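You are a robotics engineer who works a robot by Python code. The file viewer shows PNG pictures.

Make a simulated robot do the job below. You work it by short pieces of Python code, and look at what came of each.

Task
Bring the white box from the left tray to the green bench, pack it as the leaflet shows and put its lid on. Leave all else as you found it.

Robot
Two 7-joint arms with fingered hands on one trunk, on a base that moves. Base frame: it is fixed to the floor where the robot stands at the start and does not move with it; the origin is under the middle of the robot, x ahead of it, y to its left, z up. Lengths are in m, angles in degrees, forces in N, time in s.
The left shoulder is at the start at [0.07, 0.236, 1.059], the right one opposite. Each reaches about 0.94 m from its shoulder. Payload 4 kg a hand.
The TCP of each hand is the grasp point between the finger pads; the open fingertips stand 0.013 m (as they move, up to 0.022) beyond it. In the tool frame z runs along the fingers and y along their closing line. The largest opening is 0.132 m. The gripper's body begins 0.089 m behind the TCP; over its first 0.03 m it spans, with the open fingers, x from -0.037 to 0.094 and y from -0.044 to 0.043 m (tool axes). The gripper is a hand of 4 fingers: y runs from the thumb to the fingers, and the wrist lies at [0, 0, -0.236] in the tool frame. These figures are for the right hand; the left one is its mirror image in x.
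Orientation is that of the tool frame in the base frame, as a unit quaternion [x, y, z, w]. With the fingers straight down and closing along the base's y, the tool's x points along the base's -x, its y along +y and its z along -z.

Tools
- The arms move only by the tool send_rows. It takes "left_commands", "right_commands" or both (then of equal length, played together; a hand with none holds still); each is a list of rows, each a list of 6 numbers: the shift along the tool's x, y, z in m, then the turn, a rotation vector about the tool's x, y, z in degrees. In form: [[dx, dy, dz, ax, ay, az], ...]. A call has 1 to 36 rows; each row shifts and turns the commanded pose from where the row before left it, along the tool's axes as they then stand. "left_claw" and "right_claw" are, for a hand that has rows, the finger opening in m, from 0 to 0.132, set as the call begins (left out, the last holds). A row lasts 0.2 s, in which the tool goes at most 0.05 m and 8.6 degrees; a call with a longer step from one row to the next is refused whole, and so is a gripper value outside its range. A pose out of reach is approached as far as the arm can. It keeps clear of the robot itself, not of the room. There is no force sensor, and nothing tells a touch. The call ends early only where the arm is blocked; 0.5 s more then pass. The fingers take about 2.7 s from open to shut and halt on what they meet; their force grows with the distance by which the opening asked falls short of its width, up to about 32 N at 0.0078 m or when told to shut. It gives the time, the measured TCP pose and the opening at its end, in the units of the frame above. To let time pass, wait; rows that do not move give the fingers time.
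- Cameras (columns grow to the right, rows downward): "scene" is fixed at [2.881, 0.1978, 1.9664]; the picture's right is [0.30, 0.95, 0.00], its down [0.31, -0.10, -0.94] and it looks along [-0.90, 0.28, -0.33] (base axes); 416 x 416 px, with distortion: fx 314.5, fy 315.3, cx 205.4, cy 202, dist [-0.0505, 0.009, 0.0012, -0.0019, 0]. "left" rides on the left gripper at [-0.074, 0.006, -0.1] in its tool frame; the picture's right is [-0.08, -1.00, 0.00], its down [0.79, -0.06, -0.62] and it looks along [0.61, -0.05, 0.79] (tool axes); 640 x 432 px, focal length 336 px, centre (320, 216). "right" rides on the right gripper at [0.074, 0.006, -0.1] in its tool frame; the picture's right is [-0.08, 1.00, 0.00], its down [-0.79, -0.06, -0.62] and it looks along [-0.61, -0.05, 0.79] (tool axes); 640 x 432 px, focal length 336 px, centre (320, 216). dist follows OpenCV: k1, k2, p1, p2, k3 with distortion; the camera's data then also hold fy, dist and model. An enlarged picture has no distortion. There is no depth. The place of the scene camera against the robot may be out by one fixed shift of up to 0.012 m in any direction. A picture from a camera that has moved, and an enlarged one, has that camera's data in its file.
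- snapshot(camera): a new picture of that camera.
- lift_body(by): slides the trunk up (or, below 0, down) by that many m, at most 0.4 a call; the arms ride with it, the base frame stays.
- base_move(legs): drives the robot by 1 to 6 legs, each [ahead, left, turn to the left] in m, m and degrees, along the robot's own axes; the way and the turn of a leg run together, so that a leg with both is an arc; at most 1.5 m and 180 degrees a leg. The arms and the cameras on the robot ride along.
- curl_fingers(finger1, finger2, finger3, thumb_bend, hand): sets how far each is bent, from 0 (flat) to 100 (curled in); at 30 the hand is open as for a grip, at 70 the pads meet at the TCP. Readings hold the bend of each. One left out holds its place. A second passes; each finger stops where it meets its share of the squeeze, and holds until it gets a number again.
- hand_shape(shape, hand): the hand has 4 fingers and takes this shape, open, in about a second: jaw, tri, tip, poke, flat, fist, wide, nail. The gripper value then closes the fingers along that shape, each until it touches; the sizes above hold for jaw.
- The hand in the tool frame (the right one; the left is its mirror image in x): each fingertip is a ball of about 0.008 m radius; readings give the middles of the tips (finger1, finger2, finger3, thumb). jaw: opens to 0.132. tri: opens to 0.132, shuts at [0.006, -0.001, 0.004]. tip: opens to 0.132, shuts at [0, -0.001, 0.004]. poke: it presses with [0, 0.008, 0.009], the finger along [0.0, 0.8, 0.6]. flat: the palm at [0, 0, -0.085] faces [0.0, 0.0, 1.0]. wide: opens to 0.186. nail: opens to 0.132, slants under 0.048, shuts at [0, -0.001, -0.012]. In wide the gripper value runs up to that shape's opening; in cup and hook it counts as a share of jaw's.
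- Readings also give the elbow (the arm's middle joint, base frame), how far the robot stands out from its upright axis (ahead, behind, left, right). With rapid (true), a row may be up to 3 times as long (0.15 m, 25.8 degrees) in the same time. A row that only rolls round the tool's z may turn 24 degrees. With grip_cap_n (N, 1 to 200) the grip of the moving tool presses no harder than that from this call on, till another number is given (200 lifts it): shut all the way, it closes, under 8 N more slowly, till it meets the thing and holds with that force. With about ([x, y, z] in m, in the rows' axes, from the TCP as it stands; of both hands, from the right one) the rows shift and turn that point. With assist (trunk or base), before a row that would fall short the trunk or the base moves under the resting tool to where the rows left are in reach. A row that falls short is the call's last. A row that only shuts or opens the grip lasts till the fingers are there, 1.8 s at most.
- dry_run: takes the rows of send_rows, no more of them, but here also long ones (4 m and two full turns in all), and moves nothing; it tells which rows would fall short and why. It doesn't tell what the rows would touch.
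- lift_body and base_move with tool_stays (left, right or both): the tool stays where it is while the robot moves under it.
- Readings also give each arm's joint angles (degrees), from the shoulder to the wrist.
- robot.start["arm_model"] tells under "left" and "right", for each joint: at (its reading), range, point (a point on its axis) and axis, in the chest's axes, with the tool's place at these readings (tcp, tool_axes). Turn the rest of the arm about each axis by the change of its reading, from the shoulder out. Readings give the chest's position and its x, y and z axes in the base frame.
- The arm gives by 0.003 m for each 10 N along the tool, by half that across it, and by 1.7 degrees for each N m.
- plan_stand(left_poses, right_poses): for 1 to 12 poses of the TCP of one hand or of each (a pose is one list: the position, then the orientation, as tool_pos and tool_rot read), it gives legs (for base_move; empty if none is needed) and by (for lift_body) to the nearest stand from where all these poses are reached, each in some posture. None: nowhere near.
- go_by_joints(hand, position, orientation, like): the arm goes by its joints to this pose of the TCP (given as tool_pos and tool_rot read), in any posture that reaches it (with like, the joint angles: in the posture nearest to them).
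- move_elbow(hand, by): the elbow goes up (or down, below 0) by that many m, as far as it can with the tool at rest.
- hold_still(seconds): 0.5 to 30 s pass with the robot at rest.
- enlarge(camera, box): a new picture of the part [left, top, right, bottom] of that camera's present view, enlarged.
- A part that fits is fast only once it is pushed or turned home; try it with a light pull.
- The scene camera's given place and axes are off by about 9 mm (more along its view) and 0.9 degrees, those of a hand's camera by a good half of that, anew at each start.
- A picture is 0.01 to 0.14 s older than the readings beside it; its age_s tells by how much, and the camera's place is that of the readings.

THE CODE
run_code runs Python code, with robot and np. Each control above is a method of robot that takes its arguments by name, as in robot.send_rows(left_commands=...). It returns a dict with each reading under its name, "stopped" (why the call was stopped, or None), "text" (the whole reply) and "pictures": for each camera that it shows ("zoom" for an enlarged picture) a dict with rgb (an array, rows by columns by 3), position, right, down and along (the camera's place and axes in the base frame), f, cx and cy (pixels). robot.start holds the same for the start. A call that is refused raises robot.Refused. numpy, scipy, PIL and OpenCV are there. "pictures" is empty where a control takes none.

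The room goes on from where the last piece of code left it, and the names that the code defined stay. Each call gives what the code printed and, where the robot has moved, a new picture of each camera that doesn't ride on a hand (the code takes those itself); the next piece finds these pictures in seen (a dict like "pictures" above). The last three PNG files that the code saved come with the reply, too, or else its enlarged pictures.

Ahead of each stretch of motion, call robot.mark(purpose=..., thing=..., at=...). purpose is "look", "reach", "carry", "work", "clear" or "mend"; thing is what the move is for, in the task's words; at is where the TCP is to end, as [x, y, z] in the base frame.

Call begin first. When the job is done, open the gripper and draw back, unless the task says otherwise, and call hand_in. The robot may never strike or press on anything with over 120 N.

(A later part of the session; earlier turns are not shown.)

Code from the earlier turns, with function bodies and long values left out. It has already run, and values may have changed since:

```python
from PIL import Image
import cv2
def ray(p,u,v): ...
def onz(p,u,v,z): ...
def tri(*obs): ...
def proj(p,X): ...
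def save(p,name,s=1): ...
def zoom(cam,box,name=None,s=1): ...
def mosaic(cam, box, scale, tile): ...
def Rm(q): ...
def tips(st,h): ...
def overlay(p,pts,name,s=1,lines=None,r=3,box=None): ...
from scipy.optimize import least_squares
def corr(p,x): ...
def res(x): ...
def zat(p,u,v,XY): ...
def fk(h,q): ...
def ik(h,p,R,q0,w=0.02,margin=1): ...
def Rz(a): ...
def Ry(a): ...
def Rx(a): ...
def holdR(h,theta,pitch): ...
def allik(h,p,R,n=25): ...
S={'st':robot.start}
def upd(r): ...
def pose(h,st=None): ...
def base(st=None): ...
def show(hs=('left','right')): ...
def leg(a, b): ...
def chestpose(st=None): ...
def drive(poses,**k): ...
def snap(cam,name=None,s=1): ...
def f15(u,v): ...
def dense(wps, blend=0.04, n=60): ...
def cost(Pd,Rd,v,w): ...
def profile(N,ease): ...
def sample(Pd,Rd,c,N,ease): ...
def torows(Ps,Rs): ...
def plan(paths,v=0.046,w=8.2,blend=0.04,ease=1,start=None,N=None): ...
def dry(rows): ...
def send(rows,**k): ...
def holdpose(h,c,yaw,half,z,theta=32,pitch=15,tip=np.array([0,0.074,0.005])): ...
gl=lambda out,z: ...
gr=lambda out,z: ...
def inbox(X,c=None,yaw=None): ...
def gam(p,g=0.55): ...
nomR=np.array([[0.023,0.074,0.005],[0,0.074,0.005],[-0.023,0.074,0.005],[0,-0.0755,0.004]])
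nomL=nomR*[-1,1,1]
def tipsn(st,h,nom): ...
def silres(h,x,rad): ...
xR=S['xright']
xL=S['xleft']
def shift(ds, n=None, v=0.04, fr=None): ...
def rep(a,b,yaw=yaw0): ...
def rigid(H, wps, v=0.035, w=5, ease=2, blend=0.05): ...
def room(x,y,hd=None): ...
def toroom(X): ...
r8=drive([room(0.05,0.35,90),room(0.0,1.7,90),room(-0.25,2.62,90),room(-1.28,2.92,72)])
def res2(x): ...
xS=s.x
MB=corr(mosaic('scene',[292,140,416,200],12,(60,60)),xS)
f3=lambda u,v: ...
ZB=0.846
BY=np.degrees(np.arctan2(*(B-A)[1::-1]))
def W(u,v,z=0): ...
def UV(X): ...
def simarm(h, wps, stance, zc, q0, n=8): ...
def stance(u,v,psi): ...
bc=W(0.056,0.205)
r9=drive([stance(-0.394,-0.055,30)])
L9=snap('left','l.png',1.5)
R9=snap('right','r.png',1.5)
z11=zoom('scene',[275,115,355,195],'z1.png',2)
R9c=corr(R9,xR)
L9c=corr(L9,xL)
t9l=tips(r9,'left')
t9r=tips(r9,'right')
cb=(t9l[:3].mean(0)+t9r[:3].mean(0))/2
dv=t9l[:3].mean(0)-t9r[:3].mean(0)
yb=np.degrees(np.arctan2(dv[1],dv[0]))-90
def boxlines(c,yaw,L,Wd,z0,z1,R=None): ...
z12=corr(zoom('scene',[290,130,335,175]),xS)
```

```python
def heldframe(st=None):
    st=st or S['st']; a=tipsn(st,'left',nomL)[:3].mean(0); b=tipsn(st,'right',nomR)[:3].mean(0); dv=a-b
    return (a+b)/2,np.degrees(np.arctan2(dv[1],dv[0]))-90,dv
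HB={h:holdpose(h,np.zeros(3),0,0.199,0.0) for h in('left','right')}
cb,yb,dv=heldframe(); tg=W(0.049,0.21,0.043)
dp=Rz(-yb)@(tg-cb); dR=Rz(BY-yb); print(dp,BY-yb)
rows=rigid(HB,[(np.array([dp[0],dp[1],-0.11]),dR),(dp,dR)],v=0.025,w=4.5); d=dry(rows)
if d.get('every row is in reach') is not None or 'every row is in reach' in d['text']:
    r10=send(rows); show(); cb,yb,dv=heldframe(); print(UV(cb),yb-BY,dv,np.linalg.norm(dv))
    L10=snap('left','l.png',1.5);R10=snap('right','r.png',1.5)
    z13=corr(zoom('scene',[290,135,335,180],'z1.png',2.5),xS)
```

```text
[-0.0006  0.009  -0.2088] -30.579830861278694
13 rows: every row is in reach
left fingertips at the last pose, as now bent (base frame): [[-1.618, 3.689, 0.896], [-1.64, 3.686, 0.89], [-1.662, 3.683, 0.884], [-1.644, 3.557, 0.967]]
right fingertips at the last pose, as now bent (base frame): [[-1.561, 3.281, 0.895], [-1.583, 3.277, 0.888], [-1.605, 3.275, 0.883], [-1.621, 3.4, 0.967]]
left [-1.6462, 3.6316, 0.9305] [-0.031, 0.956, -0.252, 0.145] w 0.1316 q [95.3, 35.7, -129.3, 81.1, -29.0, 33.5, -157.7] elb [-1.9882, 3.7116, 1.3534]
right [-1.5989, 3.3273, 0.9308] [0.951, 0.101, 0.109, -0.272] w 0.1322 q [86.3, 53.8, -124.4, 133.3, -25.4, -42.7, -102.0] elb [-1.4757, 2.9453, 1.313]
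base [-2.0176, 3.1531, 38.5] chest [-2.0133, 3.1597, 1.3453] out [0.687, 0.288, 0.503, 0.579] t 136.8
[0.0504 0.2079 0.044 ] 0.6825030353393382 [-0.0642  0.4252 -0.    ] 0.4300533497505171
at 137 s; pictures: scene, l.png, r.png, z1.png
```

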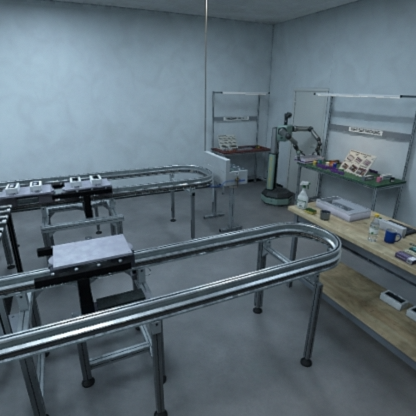

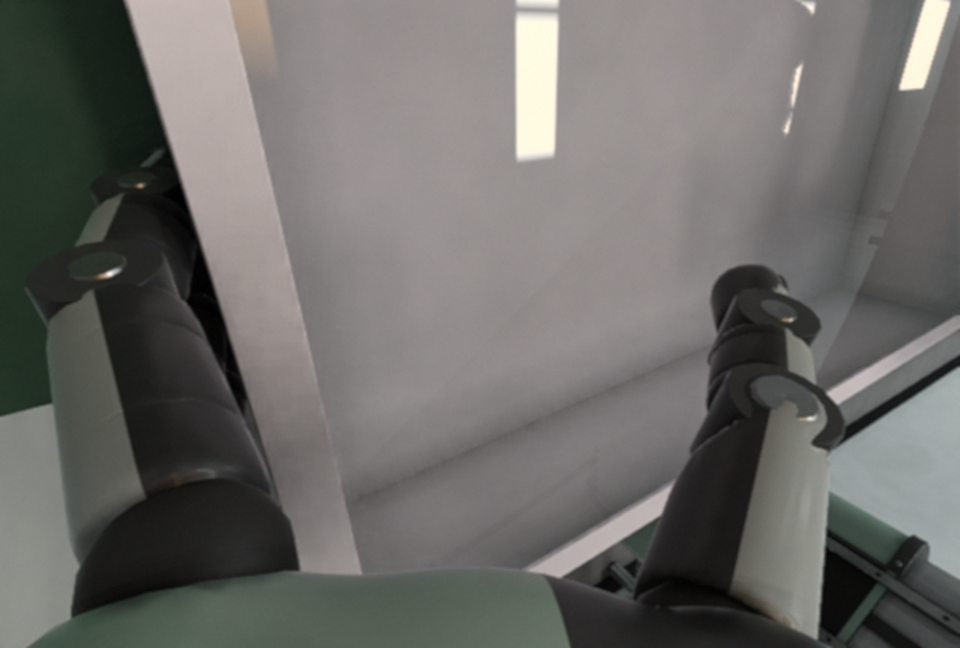

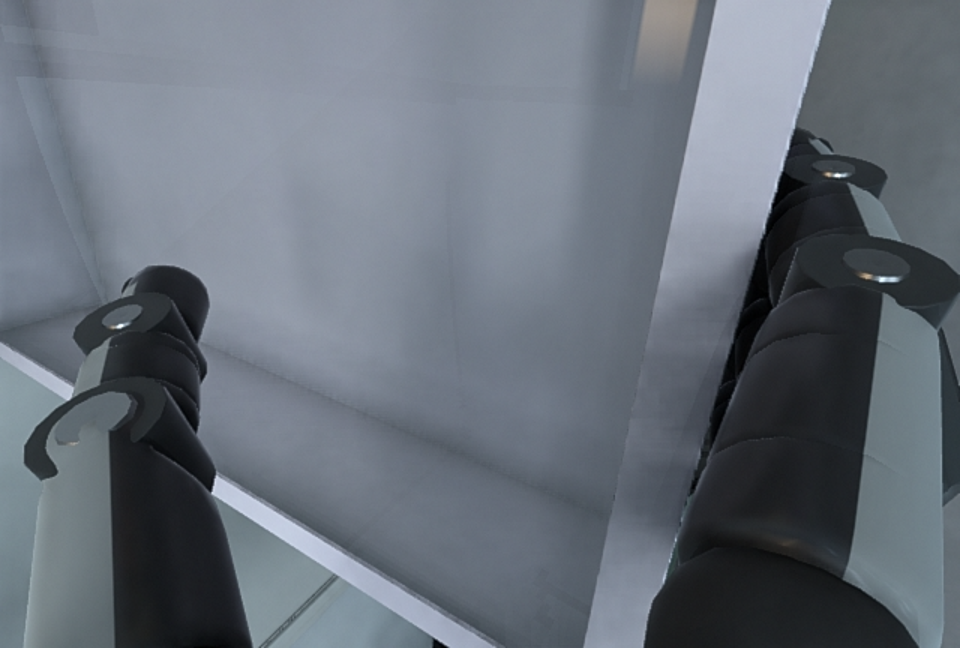

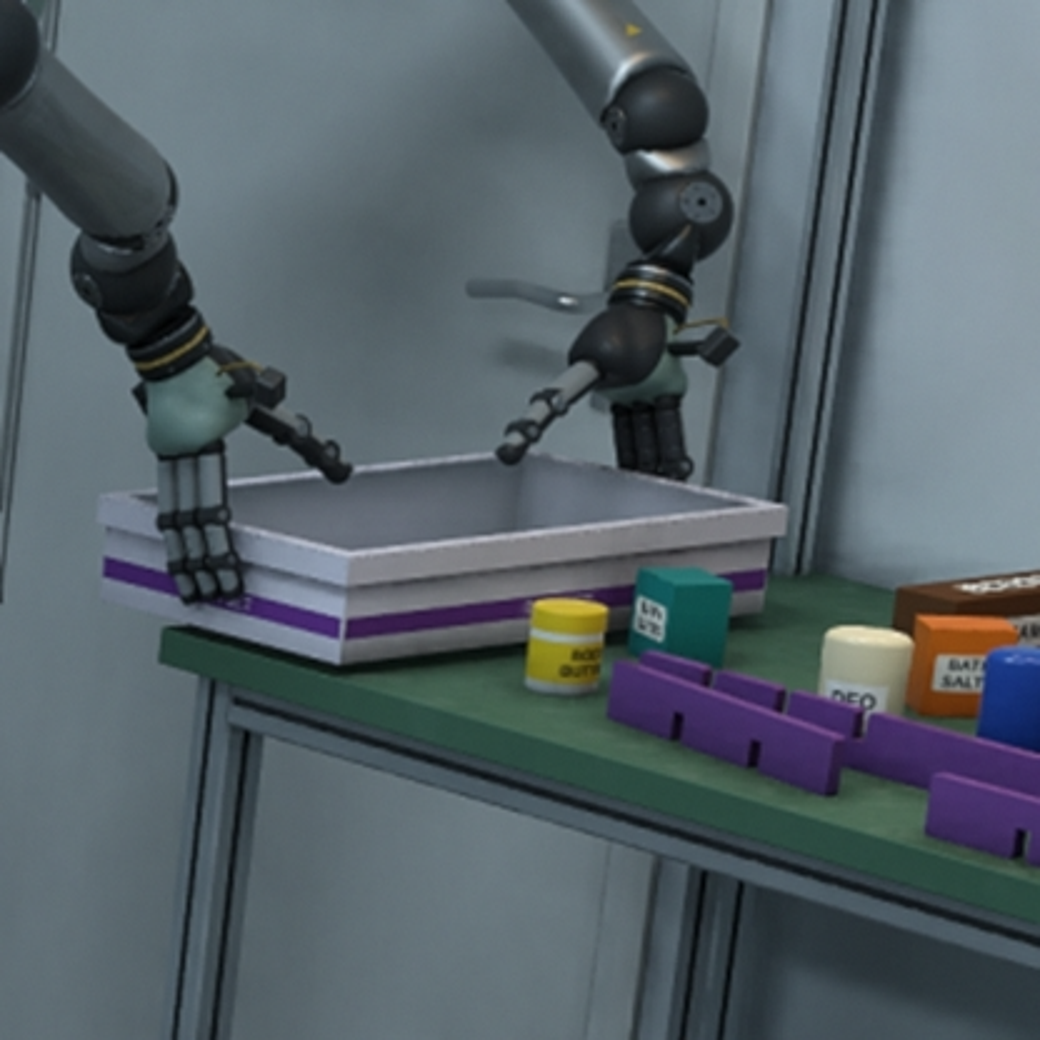

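```python
rows=rigid(HB,[(np.array([0.0,0.007,-0.0145]),np.eye(3))],v=0.006,ease=1)
r11=send(rows); show(); cb,yb,dv=heldframe(); print(UV(cb),yb-BY,np.linalg.norm(dv)); print(r11['left_fingertips'],r11['right_fingertips'])
z14=corr(zoom('scene',[290,145,335,190],'z1.png',2.5),xS)
zl=corr(zoom('scene',[337,144,385,182],'z2.png',3),xS)
```

```text
left [-1.6451, 3.6385, 0.9188] [-0.03, 0.956, -0.252, 0.147] w 0.1317 q [93.6, 34.7, -129.8, 78.0, -27.9, 34.8, -158.9] elb [-1.9822, 3.7108, 1.3464]
right [-1.6022, 3.3328, 0.9184] [0.952, 0.103, 0.113, -0.264] w 0.1313 q [84.4, 51.3, -124.1, 131.1, -25.0, -43.7, -101.9] elb [-1.4766, 2.9582, 1.3077]
base [-2.0177, 3.1531, 38.5] chest [-2.0156, 3.157, 1.3468] out [0.692, 0.288, 0.498, 0.569] t 138.1
[0.0504 0.2139 0.0325] 0.08478720313975519 0.43146057628875906
[[-0.023, 0.0723, 0.0064], [0.0005, 0.0723, 0.0063], [0.0232, 0.0726, 0.0053], [-0.0005, -0.0757, 0.0041]] [[0.0234, 0.0735, 0.0051], [-0.0006, 0.073, 0.0048], [-0.0226, 0.0723, 0.005], [0.0004, -0.0757, 0.0038]]
at 138 s; pictures: scene, z1.png, z2.png
```

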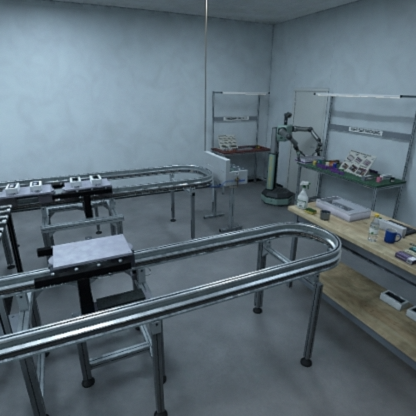

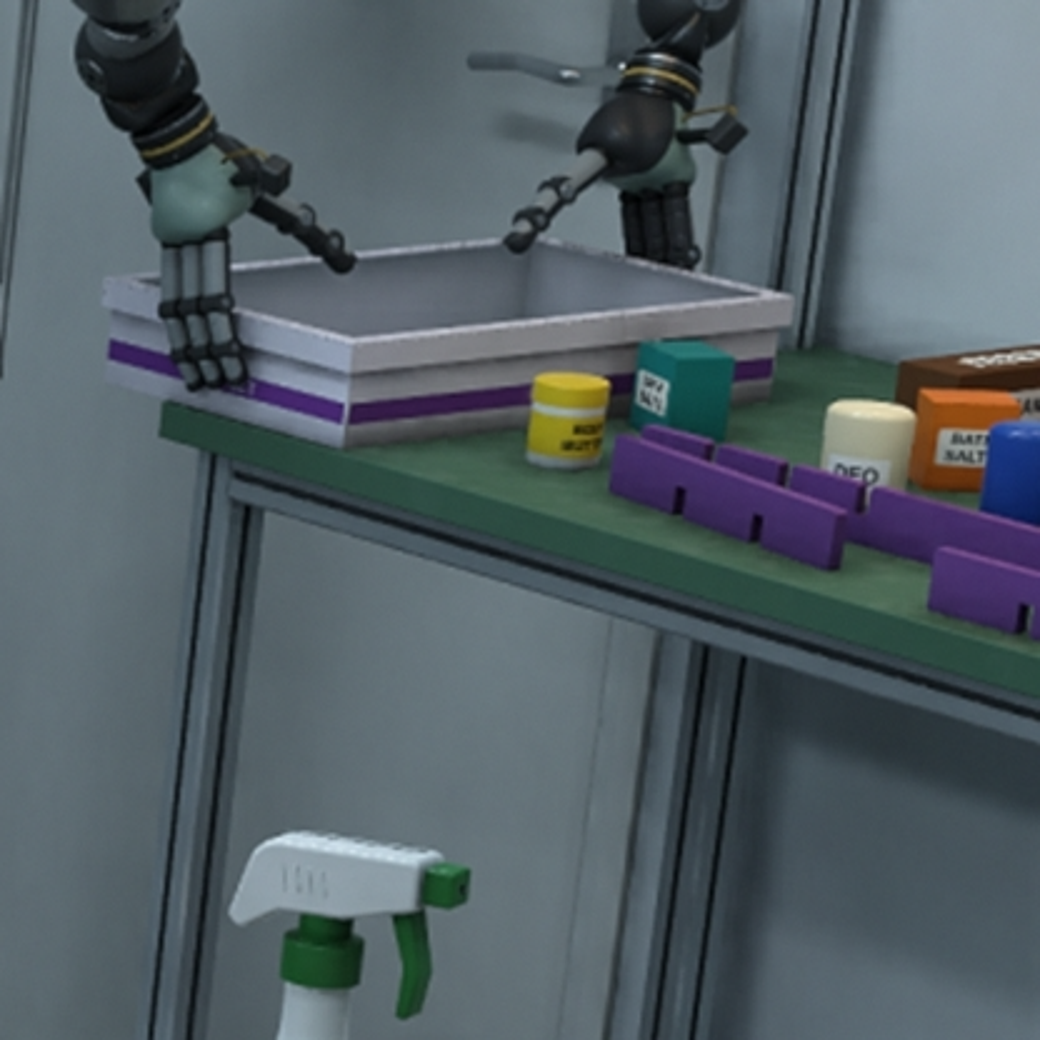

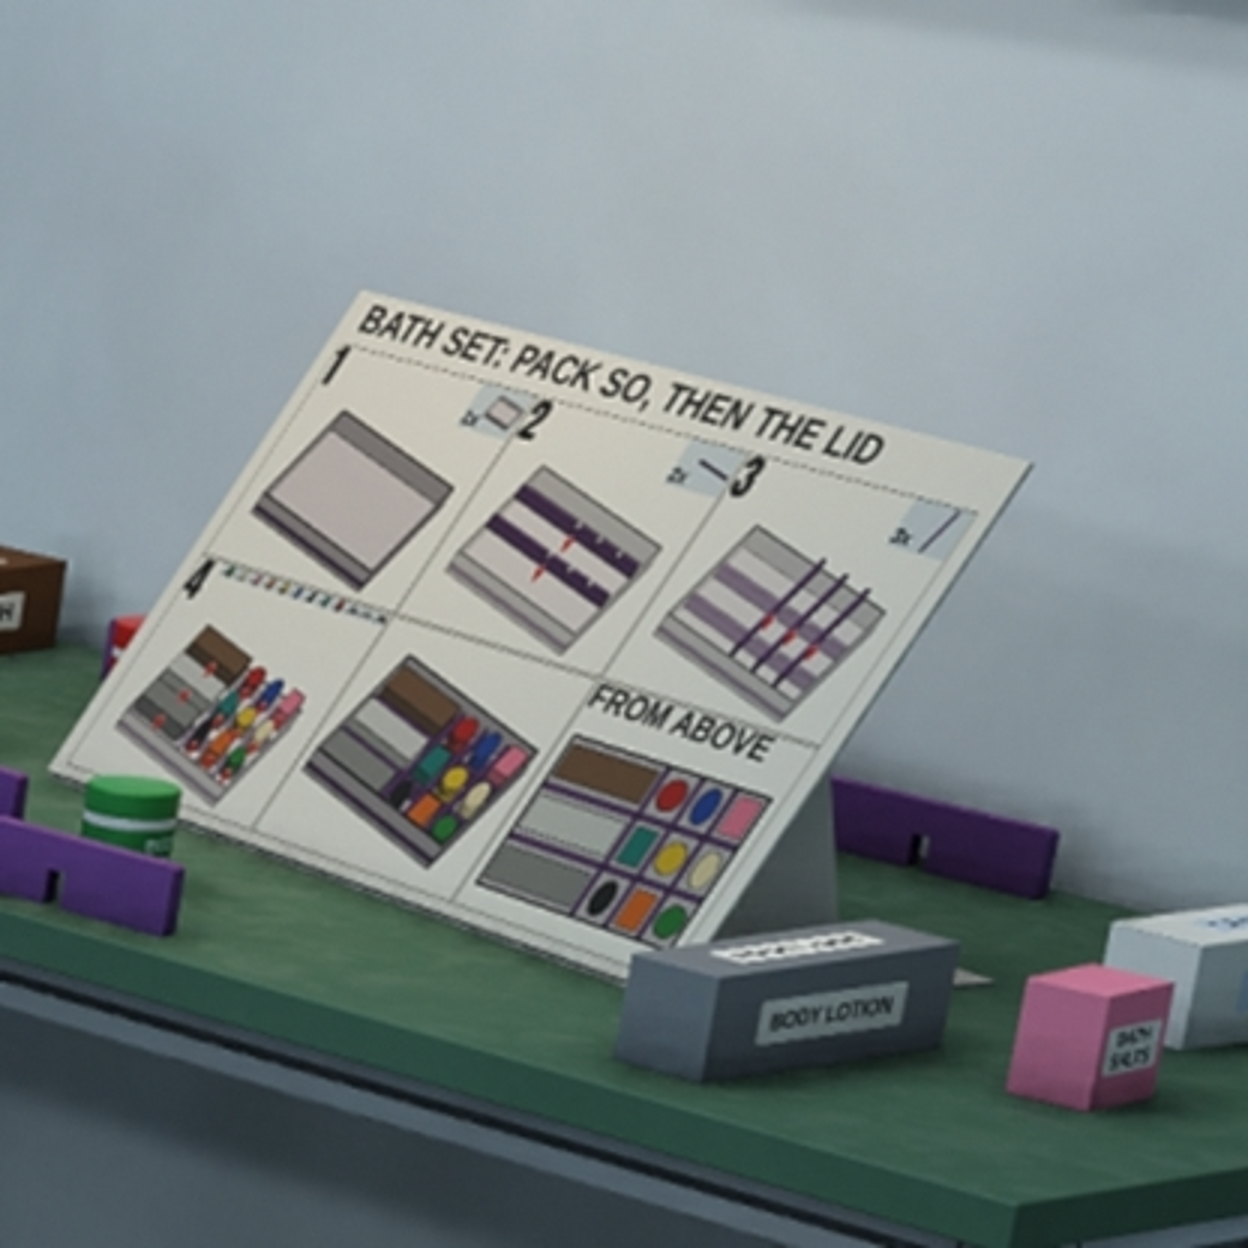

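```python
def leafpts(x):
    u0,v0,yaw,sl,Wd,H=x; e1=Rz(BY+yaw)[:,0]; e2=Rz(BY+yaw)@np.array([0,np.cos(np.radians(sl)),np.sin(np.radians(sl))]); o=W(u0,v0,0.002)
    return o,o+Wd*e1,o+Wd*e1+H*e2,o+H*e2
def pl(p,a,b,uv):
    A_,B_=proj(p,a),proj(p,b); d=(B_-A_)/np.linalg.norm(B_-A_); w=np.array(uv)-A_; return d[0]*w[1]-d[1]*w[0]
def rl(x):
    BL,BR,TR_,TL_=leafpts(x)
    return np.r_[proj(zl,BL)-f3(48,772),proj(zl,TL_)-f3(361,290),proj(zl,TR_)-f3(1032,462),pl(zl,BL,BR,f3(625,983)),pl(zl,BR,TR_,f3(678,948))]
s=least_squares(rl,[0.63,0.31,-12,50,0.55,0.38]); print(s.x,s.fun); LF=s.x
print([UV(p) for p in leafpts(LF)])
src=np.float32([proj(zl,p) for p in leafpts(LF)]); Wp,Hp=1400,int(1400*LF[5]/LF[4])
Mh=cv2.getPerspectiveTransform(src,np.float32([[0,Hp],[Wp,Hp],[Wp,0],[0,0]]))
Image.fromarray(cv2.warpPerspective(np.asarray(zl['rgb']).astype(np.uint8),Mh,(Wp,Hp),flags=cv2.INTER_CUBIC)).save('m.png')
for k,(u,v) in {'green top':(131,787),'base plate':(994,981),'div back R':(1047,898),'grey fl':(616,1060),'grey fr':(702,1081),'grey br':(946,1052),'short2 R':(170,936)}.items(): print(k,UV(onz(zl,*f3(u,v),ZB+(0.05 if 'top' in k else 0))))
```

```text
[  0.6266   0.3045 -12.02    58.83     0.5532   0.3457] [-1.9536 -0.7572  1.9935  0.3169 -1.9648 -0.4404  0.437  -2.1752]
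[array([0.6266, 0.3045, 0.002 ]), array([1.1676, 0.1893, 0.002 ]), array([1.2049, 0.3643, 0.2978]), array([0.6639, 0.4795, 0.2978])]
green top [0.828  0.1477 0.05  ]
base plate [1.2226 0.3988 0.    ]
div back R [1.1029 0.6035 0.    ]
grey fl [1.2548 0.0513 0.    ]
grey fr [1.3042 0.0576 0.    ]
grey br [1.317 0.235 0.   ]
short2 R [0.9582 0.0451 0.    ]
at 138 s; pictures: m.png
```

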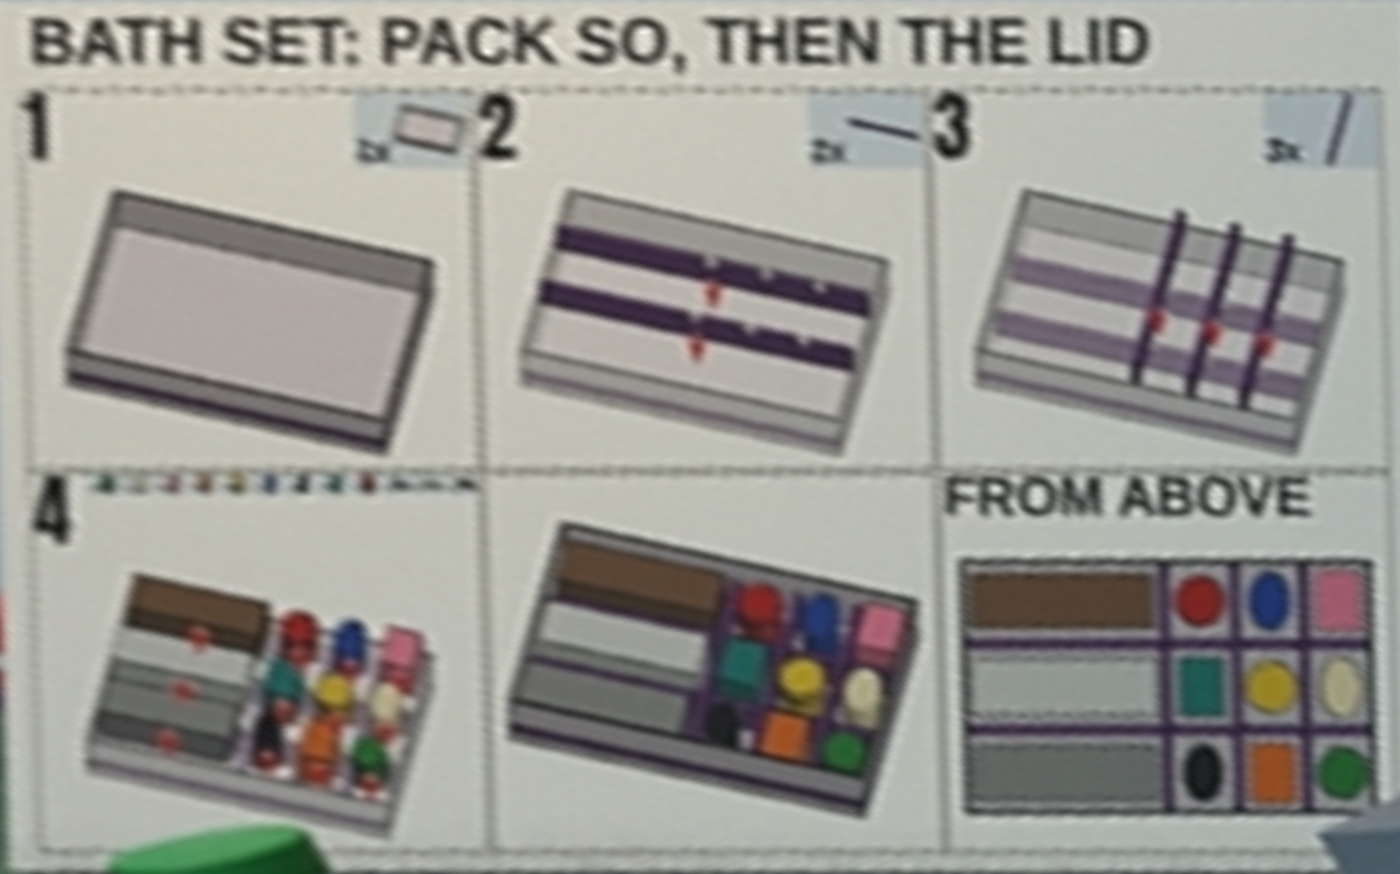

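```python
robot.mark(purpose='reach',thing='lid',at=holdpose('left',cb,yb,0.215,ZB+0.070,32,0)[0].tolist())
hp=lambda h,half,z,pitch,x=0:holdpose(h,np.array([x,0,0]),0,half,z,32,pitch)
rows=plan({h:[hp(h,0.226,0.004,15),hp(h,0.226,0.038,0,0.002)] for h in('left','right')},v=0.015,w=6,blend=0.008,start=HB)
r12=send(rows); show(); cb,yb,dv=heldframe(); print(UV(cb),yb-BY,np.linalg.norm(dv))
for h in('left','right'): print(np.array([UV(t) for t in tips(r12,h)]))
L12=snap('left','l.png',1.5);R12=snap('right','r.png',1.5)
z15=corr(zoom('scene',[290,140,335,185],'z1.png',2.5),xS)
```

```text
left [-1.6357, 3.6606, 0.9565] [-0.064, 0.959, -0.276, 0.02] w 0.1318 q [96.7, 21.0, -136.6, 59.2, -38.7, 56.9, -156.3] elb [-1.9111, 3.6744, 1.3647]
right [-1.5871, 3.3177, 0.957] [0.958, 0.065, -0.018, -0.279] w 0.1316 q [88.8, 62.4, -117.1, 129.6, -33.7, -17.8, -96.5] elb [-1.4873, 2.8964, 1.3303]
base [-2.0176, 3.1531, 38.5] chest [-2.0134, 3.1588, 1.3478] out [0.74, 0.288, 0.422, 0.606] t 140.6
[0.0519 0.216  0.067 ] 0.06981166193946908 0.4660865926295024
[[0.0744 0.4486 0.0671]
 [0.0517 0.4494 0.0676]
 [0.029  0.4486 0.0666]
 [0.0504 0.323  0.1487]]
[[ 0.0756 -0.0166  0.0673]
 [ 0.0521 -0.0175  0.067 ]
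 [ 0.0289 -0.0171  0.0656]
 [ 0.0525  0.1077  0.1486]]
at 141 s; pictures: scene, l.png, r.png, z1.png
```

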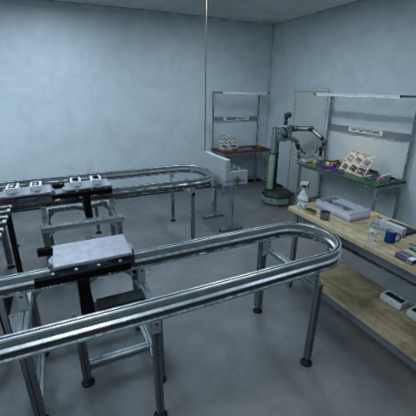

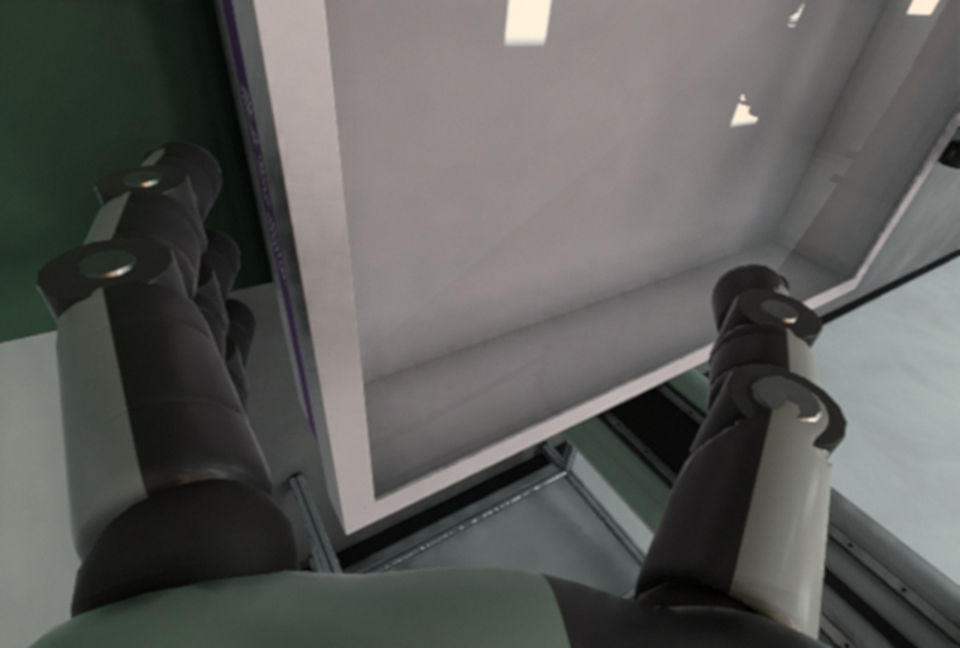

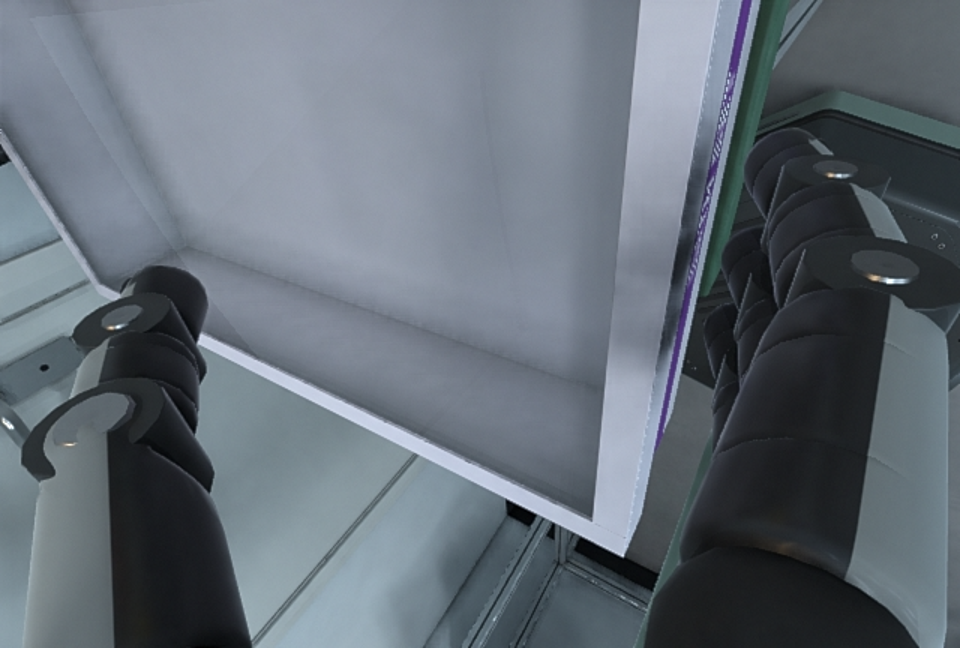

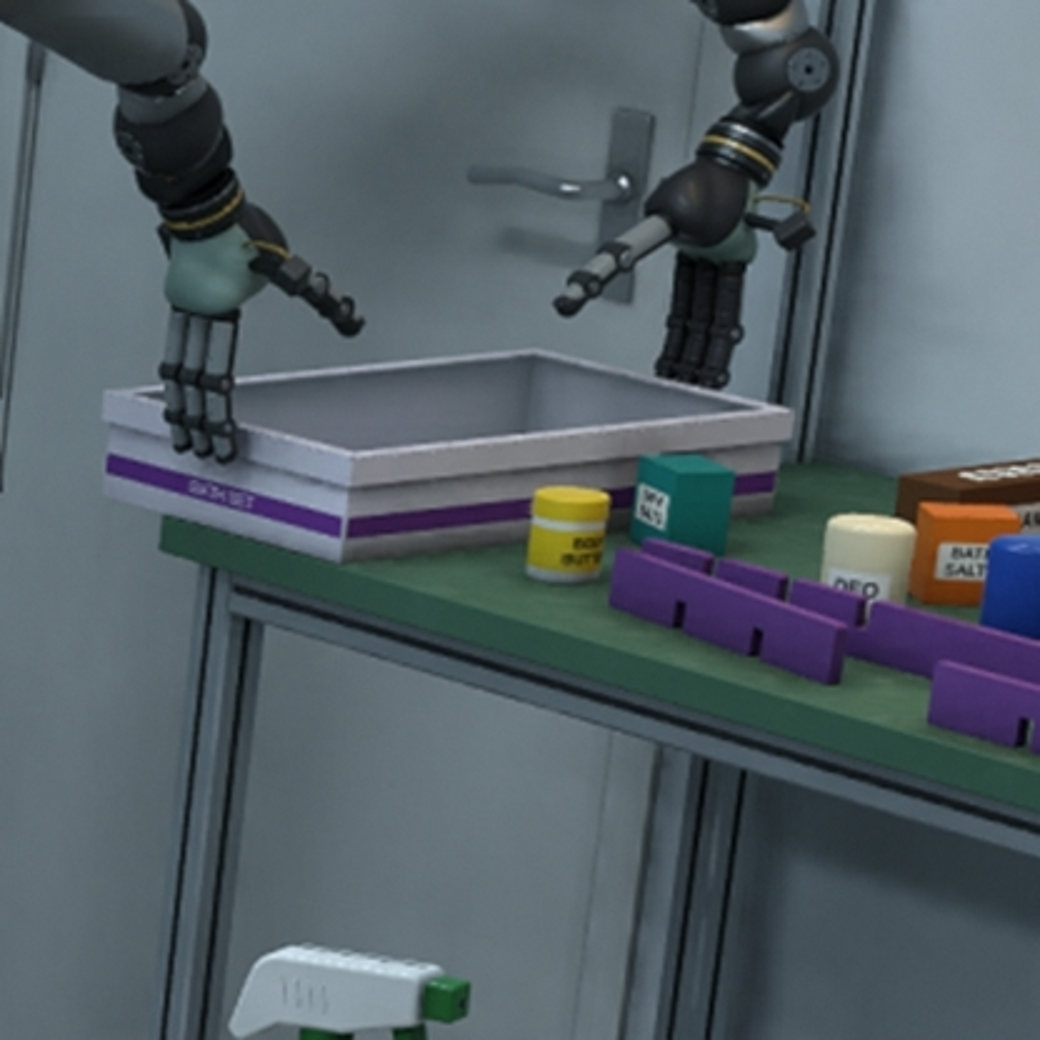

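```python
R12c=corr(R12,xR);L12c=corr(L12,xL)
f25=lambda u,v:((u+.5)/2.5-.5,(v+.5)/2.5-.5)
def T(*o):
    X,e=tri(*o); return UV(X),e
print('near-front',T((R12c,*f15(624,557)),(z15,*f25(104,391))),T((R12c,*f15(624,557)),(L12c,*f15(858,286))))
print('near-back',T((L12c,*f15(346,535)),(z15,*f25(535,349))),T((L12c,*f15(346,535)),(R12c,*f15(96,290))))
for z in (0.079,0.081):
    print(z,'R',[UV(onz(R12c,*f15(u,v),ZB+z))[:2] for u,v in [(624,557),(718,5),(592,520),(640,5),(200,346)]])
    print(z,'L',[UV(onz(L12c,*f15(u,v),ZB+z))[:2] for u,v in [(346,535),(253,5),(375,501),(326,5),(710,357)]])
    print(z,'S',[UV(onz(z15,*f25(u,v),ZB+z))[:2] for u,v in [(104,391),(355,456),(794,408),(535,349)]])
print('bottom',[UV(onz(z15,*f25(u,v),ZB))[:2] for u,v in [(105,493),(343,561)]])
```

```text
near-front (array([-0.0739, -0.0034,  0.0846]), [0.0016, 0.0016]) (array([-0.0802, -0.0033,  0.0837]), [0.0008, 0.0008])
near-back (array([-0.0782,  0.429 ,  0.0831]), [0.0009, 0.0009]) (array([-0.0784,  0.4288,  0.0848]), [0.0008, 0.0008])
0.079 R [array([-0.0872, -0.0026]), array([ 0.1085, -0.0002]), array([-0.072 ,  0.0125]), array([0.1087, 0.0144]), array([-0.0939,  0.3067])]
0.079 L [array([-0.087 ,  0.4278]), array([0.1127, 0.427 ]), array([-0.072 ,  0.4132]), array([0.1128, 0.4122]), array([-0.0877,  0.1749])]
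0.079 S [array([-0.0904,  0.0124]), array([0.1739, 0.0189]), array([0.1664, 0.4539]), array([-0.0913,  0.4426])]
0.081 R [array([-0.0835, -0.003 ]), array([ 0.1087, -0.0006]), array([-0.0686,  0.0119]), array([0.1089, 0.0137]), array([-0.0902,  0.3009])]
0.081 L [array([-0.0836,  0.4282]), array([0.113 , 0.4275]), array([-0.0688,  0.4138]), array([0.113 , 0.4129]), array([-0.0842,  0.1794])]
0.081 S [array([-0.0824,  0.0054]), array([0.1814, 0.0118]), array([0.1739, 0.446 ]), array([-0.0833,  0.4347])]
bottom [array([-0.0888,  0.0225]), array([0.1694, 0.0234])]
at 141 s; pictures: none, as the robot has not moved
```

```python
lc=W(0.053,0.213)
rows=plan({h:[holdpose(h,lc,BY,0.208,ZB+0.0715,32,0)] for h in('left','right')},v=0.006)
r13=send(rows); cb,yb,dv=heldframe(); print(UV(cb),yb-BY,np.linalg.norm(dv)); rep(r12,r13,BY)
HL={h:holdpose(h,np.zeros(3),0,0.208,0.0,32,0) for h in('left','right')}
robot.mark(purpose='carry',thing='lid',at=(pose('left')[0]+[0,0,0.04]).tolist())
r14=send(rigid(HL,[(np.array([0,0,0.04]),np.eye(3))],v=0.01,ease=2)); cb,yb,dv=heldframe(); print(UV(cb),yb-BY,np.linalg.norm(dv)); rep(r12,r14,BY)
L14=snap('left','l.png',1.5);R14=snap('right','r.png',1.5)
z16=corr(zoom('scene',[290,140,335,185],'z1.png',2.5),xS)
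```

```text
[0.0537 0.2121 0.0699] -0.012722046352847904 0.43711625448657804
left [ 0.0026 -0.019   0.0021] [-0.8463 -0.0317 -0.3304] [[-0.0233, 0.0767, 0.0036], [0.0002, 0.0778, 0.0042], [0.0225, 0.0767, 0.0038]] [27.0, 28.0, 28.0, 29.0]
right [0.0017 0.0114 0.0017] [-1.0684 -0.2802  0.1048] [[0.0223, 0.0771, 0.0037], [-0.0004, 0.0772, 0.0038], [-0.0227, 0.0774, 0.0042]] [28.0, 27.0, 27.0, 29.0]
[0.0538 0.2122 0.1115] -0.302859995789162 0.44236507347426895
left [ 0.0038 -0.0166  0.0442] [-1.1998 -0.1612 -0.2846] [[-0.0233, 0.0747, 0.0053], [0.0004, 0.0734, 0.0053], [0.0236, 0.0742, 0.0049]] [30.0, 30.0, 30.0, 30.0]
right [0.0006 0.0093 0.0418] [-1.6645 -0.096   0.0587] [[0.0231, 0.0742, 0.0048], [-0.0007, 0.0742, 0.005], [-0.0235, 0.0738, 0.0045]] [30.0, 30.0, 30.0, 30.0]
at 144 s; pictures: scene, l.png, r.png, z1.png
```

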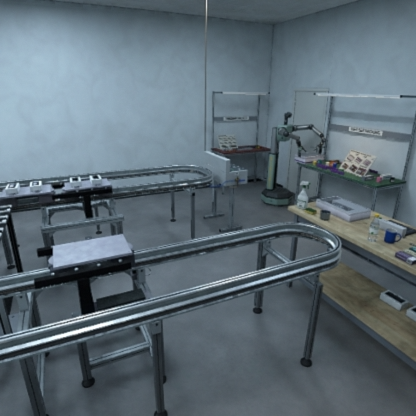

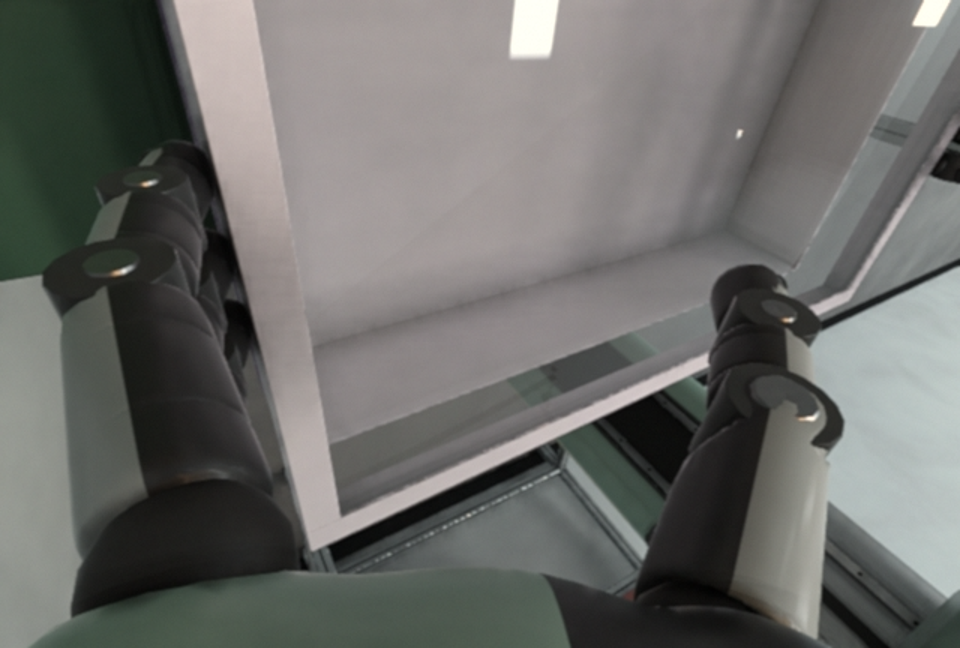

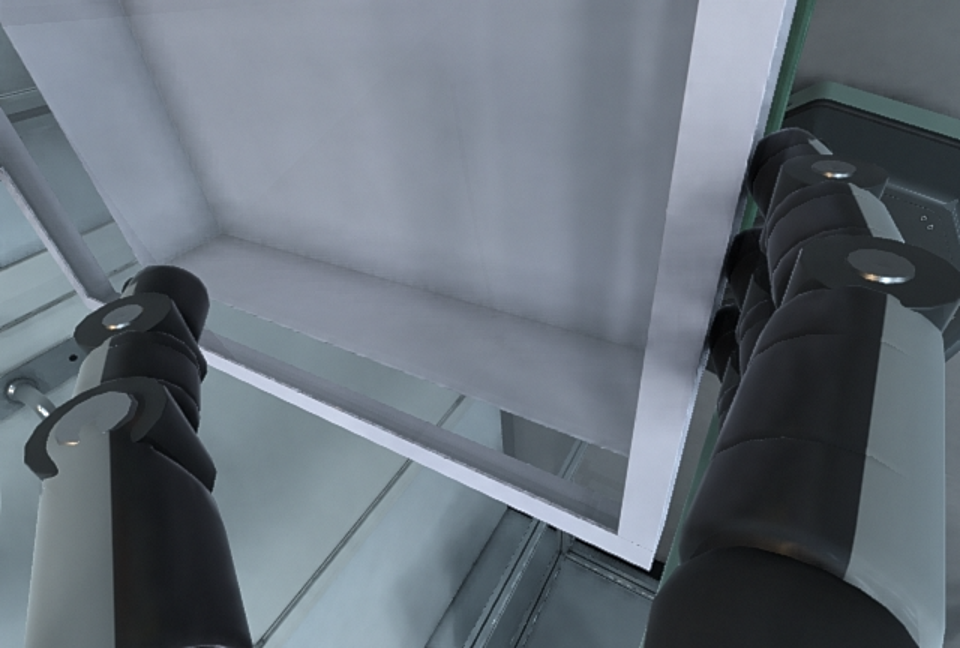

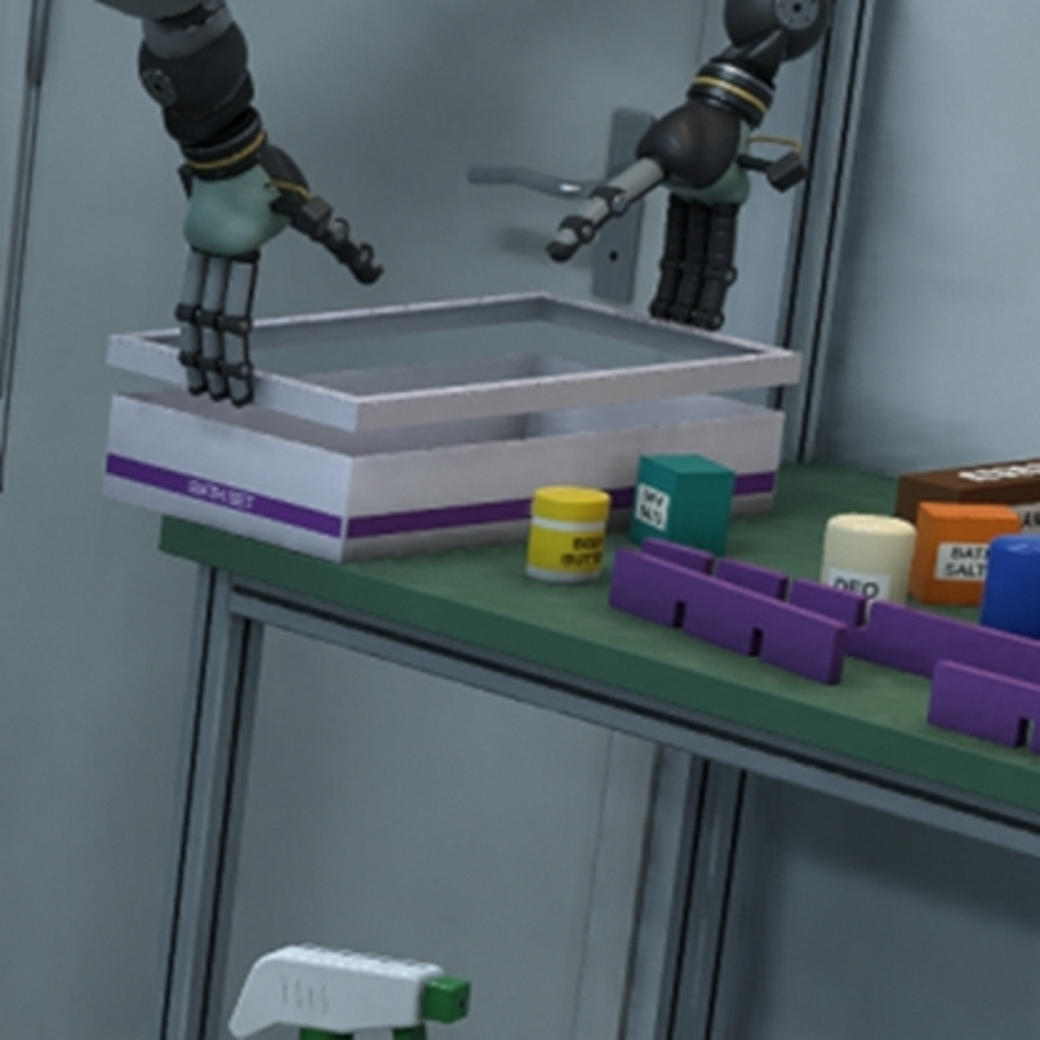

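```python
cb,yb,dv=heldframe(); ch=chestpose()
dyaw=ch[2]-yb
rows=rigid(HL,[(np.array([0.0,0,0.06]),Rz(dyaw*0.3)),(np.array([0.02,0.0,0.14]),Rz(dyaw))],v=0.025,w=4.5); d=dry(rows)
robot.mark(purpose='carry',thing='lid',at=W(0.72,0.31,0.15).tolist())
r15=send(rows); show(); cb,yb,dv=heldframe(); print(UV(cb),yb-BY,np.linalg.norm(dv),UV(r15['left_elbow']))
r16=drive([stance(-0.24,-0.42,62),stance(0.30,-0.37,88)]); show()
cb,yb,dv=heldframe(); print(UV(cb),yb-BY,np.linalg.norm(dv),UV(base()[:2]))
rows=rigid(HL,[(np.array([0.06,0.0,0.01]),Ry(-52))],v=0.025,w=5); d=dry(rows)
L16=snap('left','l.png',1.5);R16=snap('right','r.png',1.5)
```

```text
10 rows: every row is in reach
left fingertips at the last pose, as now bent (base frame): [[-1.706, 3.672, 1.098], [-1.724, 3.657, 1.098], [-1.742, 3.643, 1.098], [-1.646, 3.558, 1.178]]
right fingertips at the last pose, as now bent (base frame): [[-1.438, 3.335, 1.097], [-1.456, 3.321, 1.097], [-1.474, 3.306, 1.097], [-1.535, 3.42, 1.177]]
left [-1.6902, 3.6147, 1.1379] [-0.32, 0.909, -0.252, 0.089] w 0.1316 q [118.0, 50.4, -118.3, 104.7, -50.9, 32.0, -116.4] elb [-2.0888, 3.7157, 1.4502]
right [-1.4895, 3.367, 1.1397] [0.912, 0.315, -0.088, -0.248] w 0.1317 q [112.5, 51.0, -109.9, 102.6, -58.0, 31.0, -119.9] elb [-1.4844, 2.9577, 1.4336]
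base [-2.0177, 3.1531, 38.5] chest [-2.0138, 3.1592, 1.3476] out [0.645, 0.288, 0.567, 0.566] t 146.4
[0.0731 0.2143 0.2507] 30.944374059197614 0.4408727531179834 [-0.39    0.5059  0.6042]
legs [[-0.157, -0.368, 31.619], [0.19, -0.513, 26.0]]
left [-1.487, 3.455, 1.1396] [0.712, -0.65, 0.178, -0.197] w 0.1317 q [118.1, 50.4, -118.3, 104.6, -51.1, 32.1, -116.5] elb [-1.7928, 3.1761, 1.4518]
right [-1.1685, 3.4841, 1.1391] [0.654, 0.71, -0.193, -0.176] w 0.1317 q [112.5, 51.0, -110.0, 102.6, -58.1, 31.0, -119.9] elb [-0.8243, 3.2645, 1.4313]
base [-1.282, 2.9269, 94.7] chest [-1.2847, 2.9324, 1.3486] out [0.645, 0.288, 0.568, 0.566] t 178.9
[0.3302 0.1572 0.2514] -272.76816021898196 0.4422130449836638 [ 0.3008 -0.3863  0.    ]
13 rows: every row is in reach
left fingertips at the last pose, as now bent (base frame): [[-1.548, 3.525, 1.124], [-1.546, 3.51, 1.107], [-1.544, 3.496, 1.088], [-1.414, 3.458, 1.156]]
right fingertips at the last pose, as now bent (base frame): [[-1.118, 3.562, 1.126], [-1.118, 3.548, 1.108], [-1.116, 3.534, 1.09], [-1.237, 3.475, 1.156]]
at 179 s; pictures: scene, l.png, r.png
```

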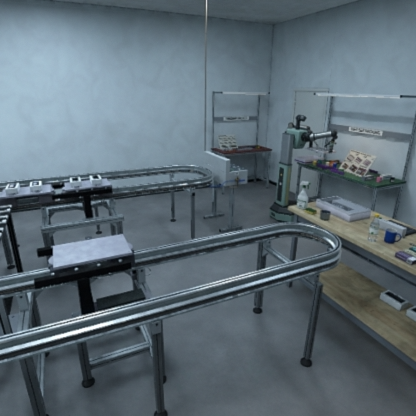

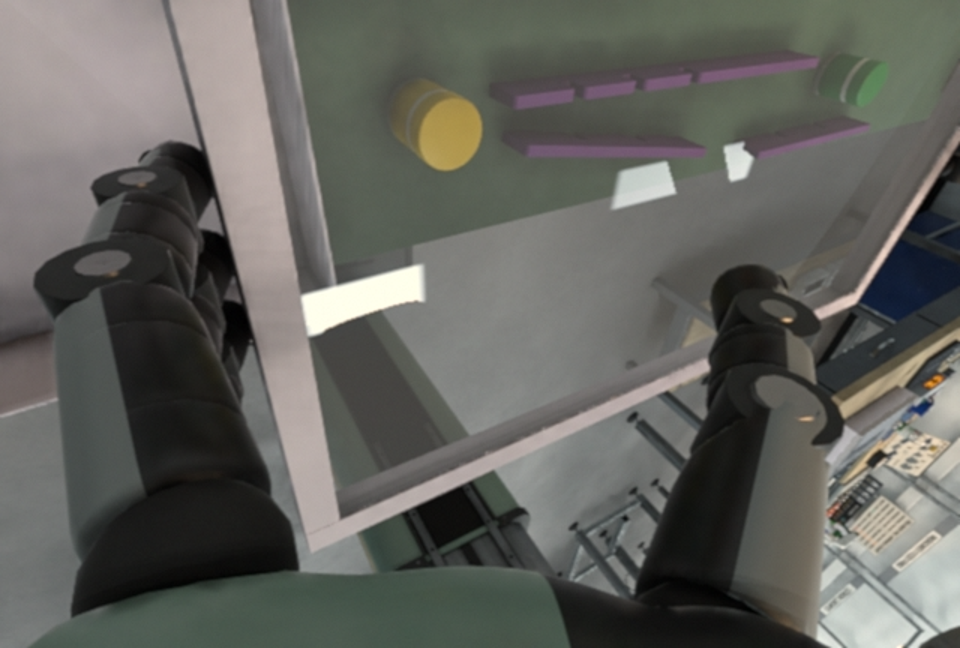

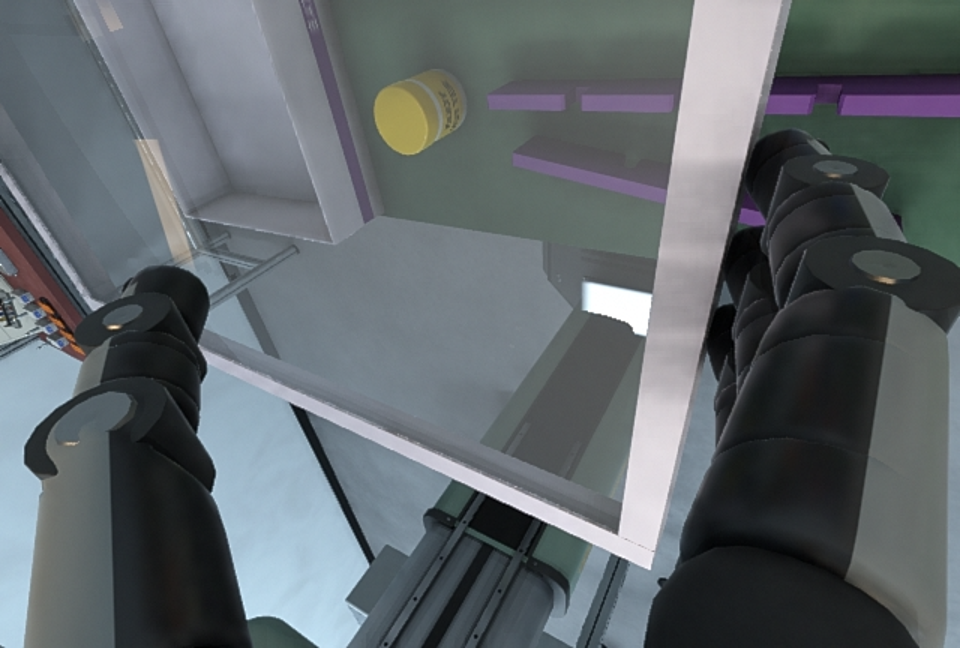

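```python
r17=send(rows); show()
L17=snap('left','l.png',1.5);R17=snap('right','r.png',1.5)
print(r17['left_fingertips'],r17['right_fingertips'])
```

```text
left [-1.4878, 3.4817, 1.1311] [-0.559, 0.672, 0.15, 0.462] w 0.1321 q [107.6, 70.5, -122.1, 130.7, -16.3, -20.5, -151.9] elb [-1.8538, 3.0916, 1.3777]
right [-1.1692, 3.5109, 1.1342] [0.498, 0.721, 0.11, -0.469] w 0.1318 q [99.3, 72.2, -111.1, 130.1, -21.0, -19.4, -153.0] elb [-0.7426, 3.1769, 1.3588]
base [-1.2821, 2.9268, 94.7] chest [-1.2842, 2.9319, 1.3492] out [0.633, 0.288, 0.631, 0.632] t 182.0
[[-0.0231, 0.0738, 0.0052], [-0.0002, 0.074, 0.0056], [0.0234, 0.0732, 0.0052], [0.0001, -0.0746, 0.004]] [[0.0231, 0.0742, 0.0048], [0.0005, 0.0738, 0.0047], [-0.0228, 0.0733, 0.0045], [0.0004, -0.0757, 0.0042]]
at 182 s; pictures: scene, l.png, r.png
```

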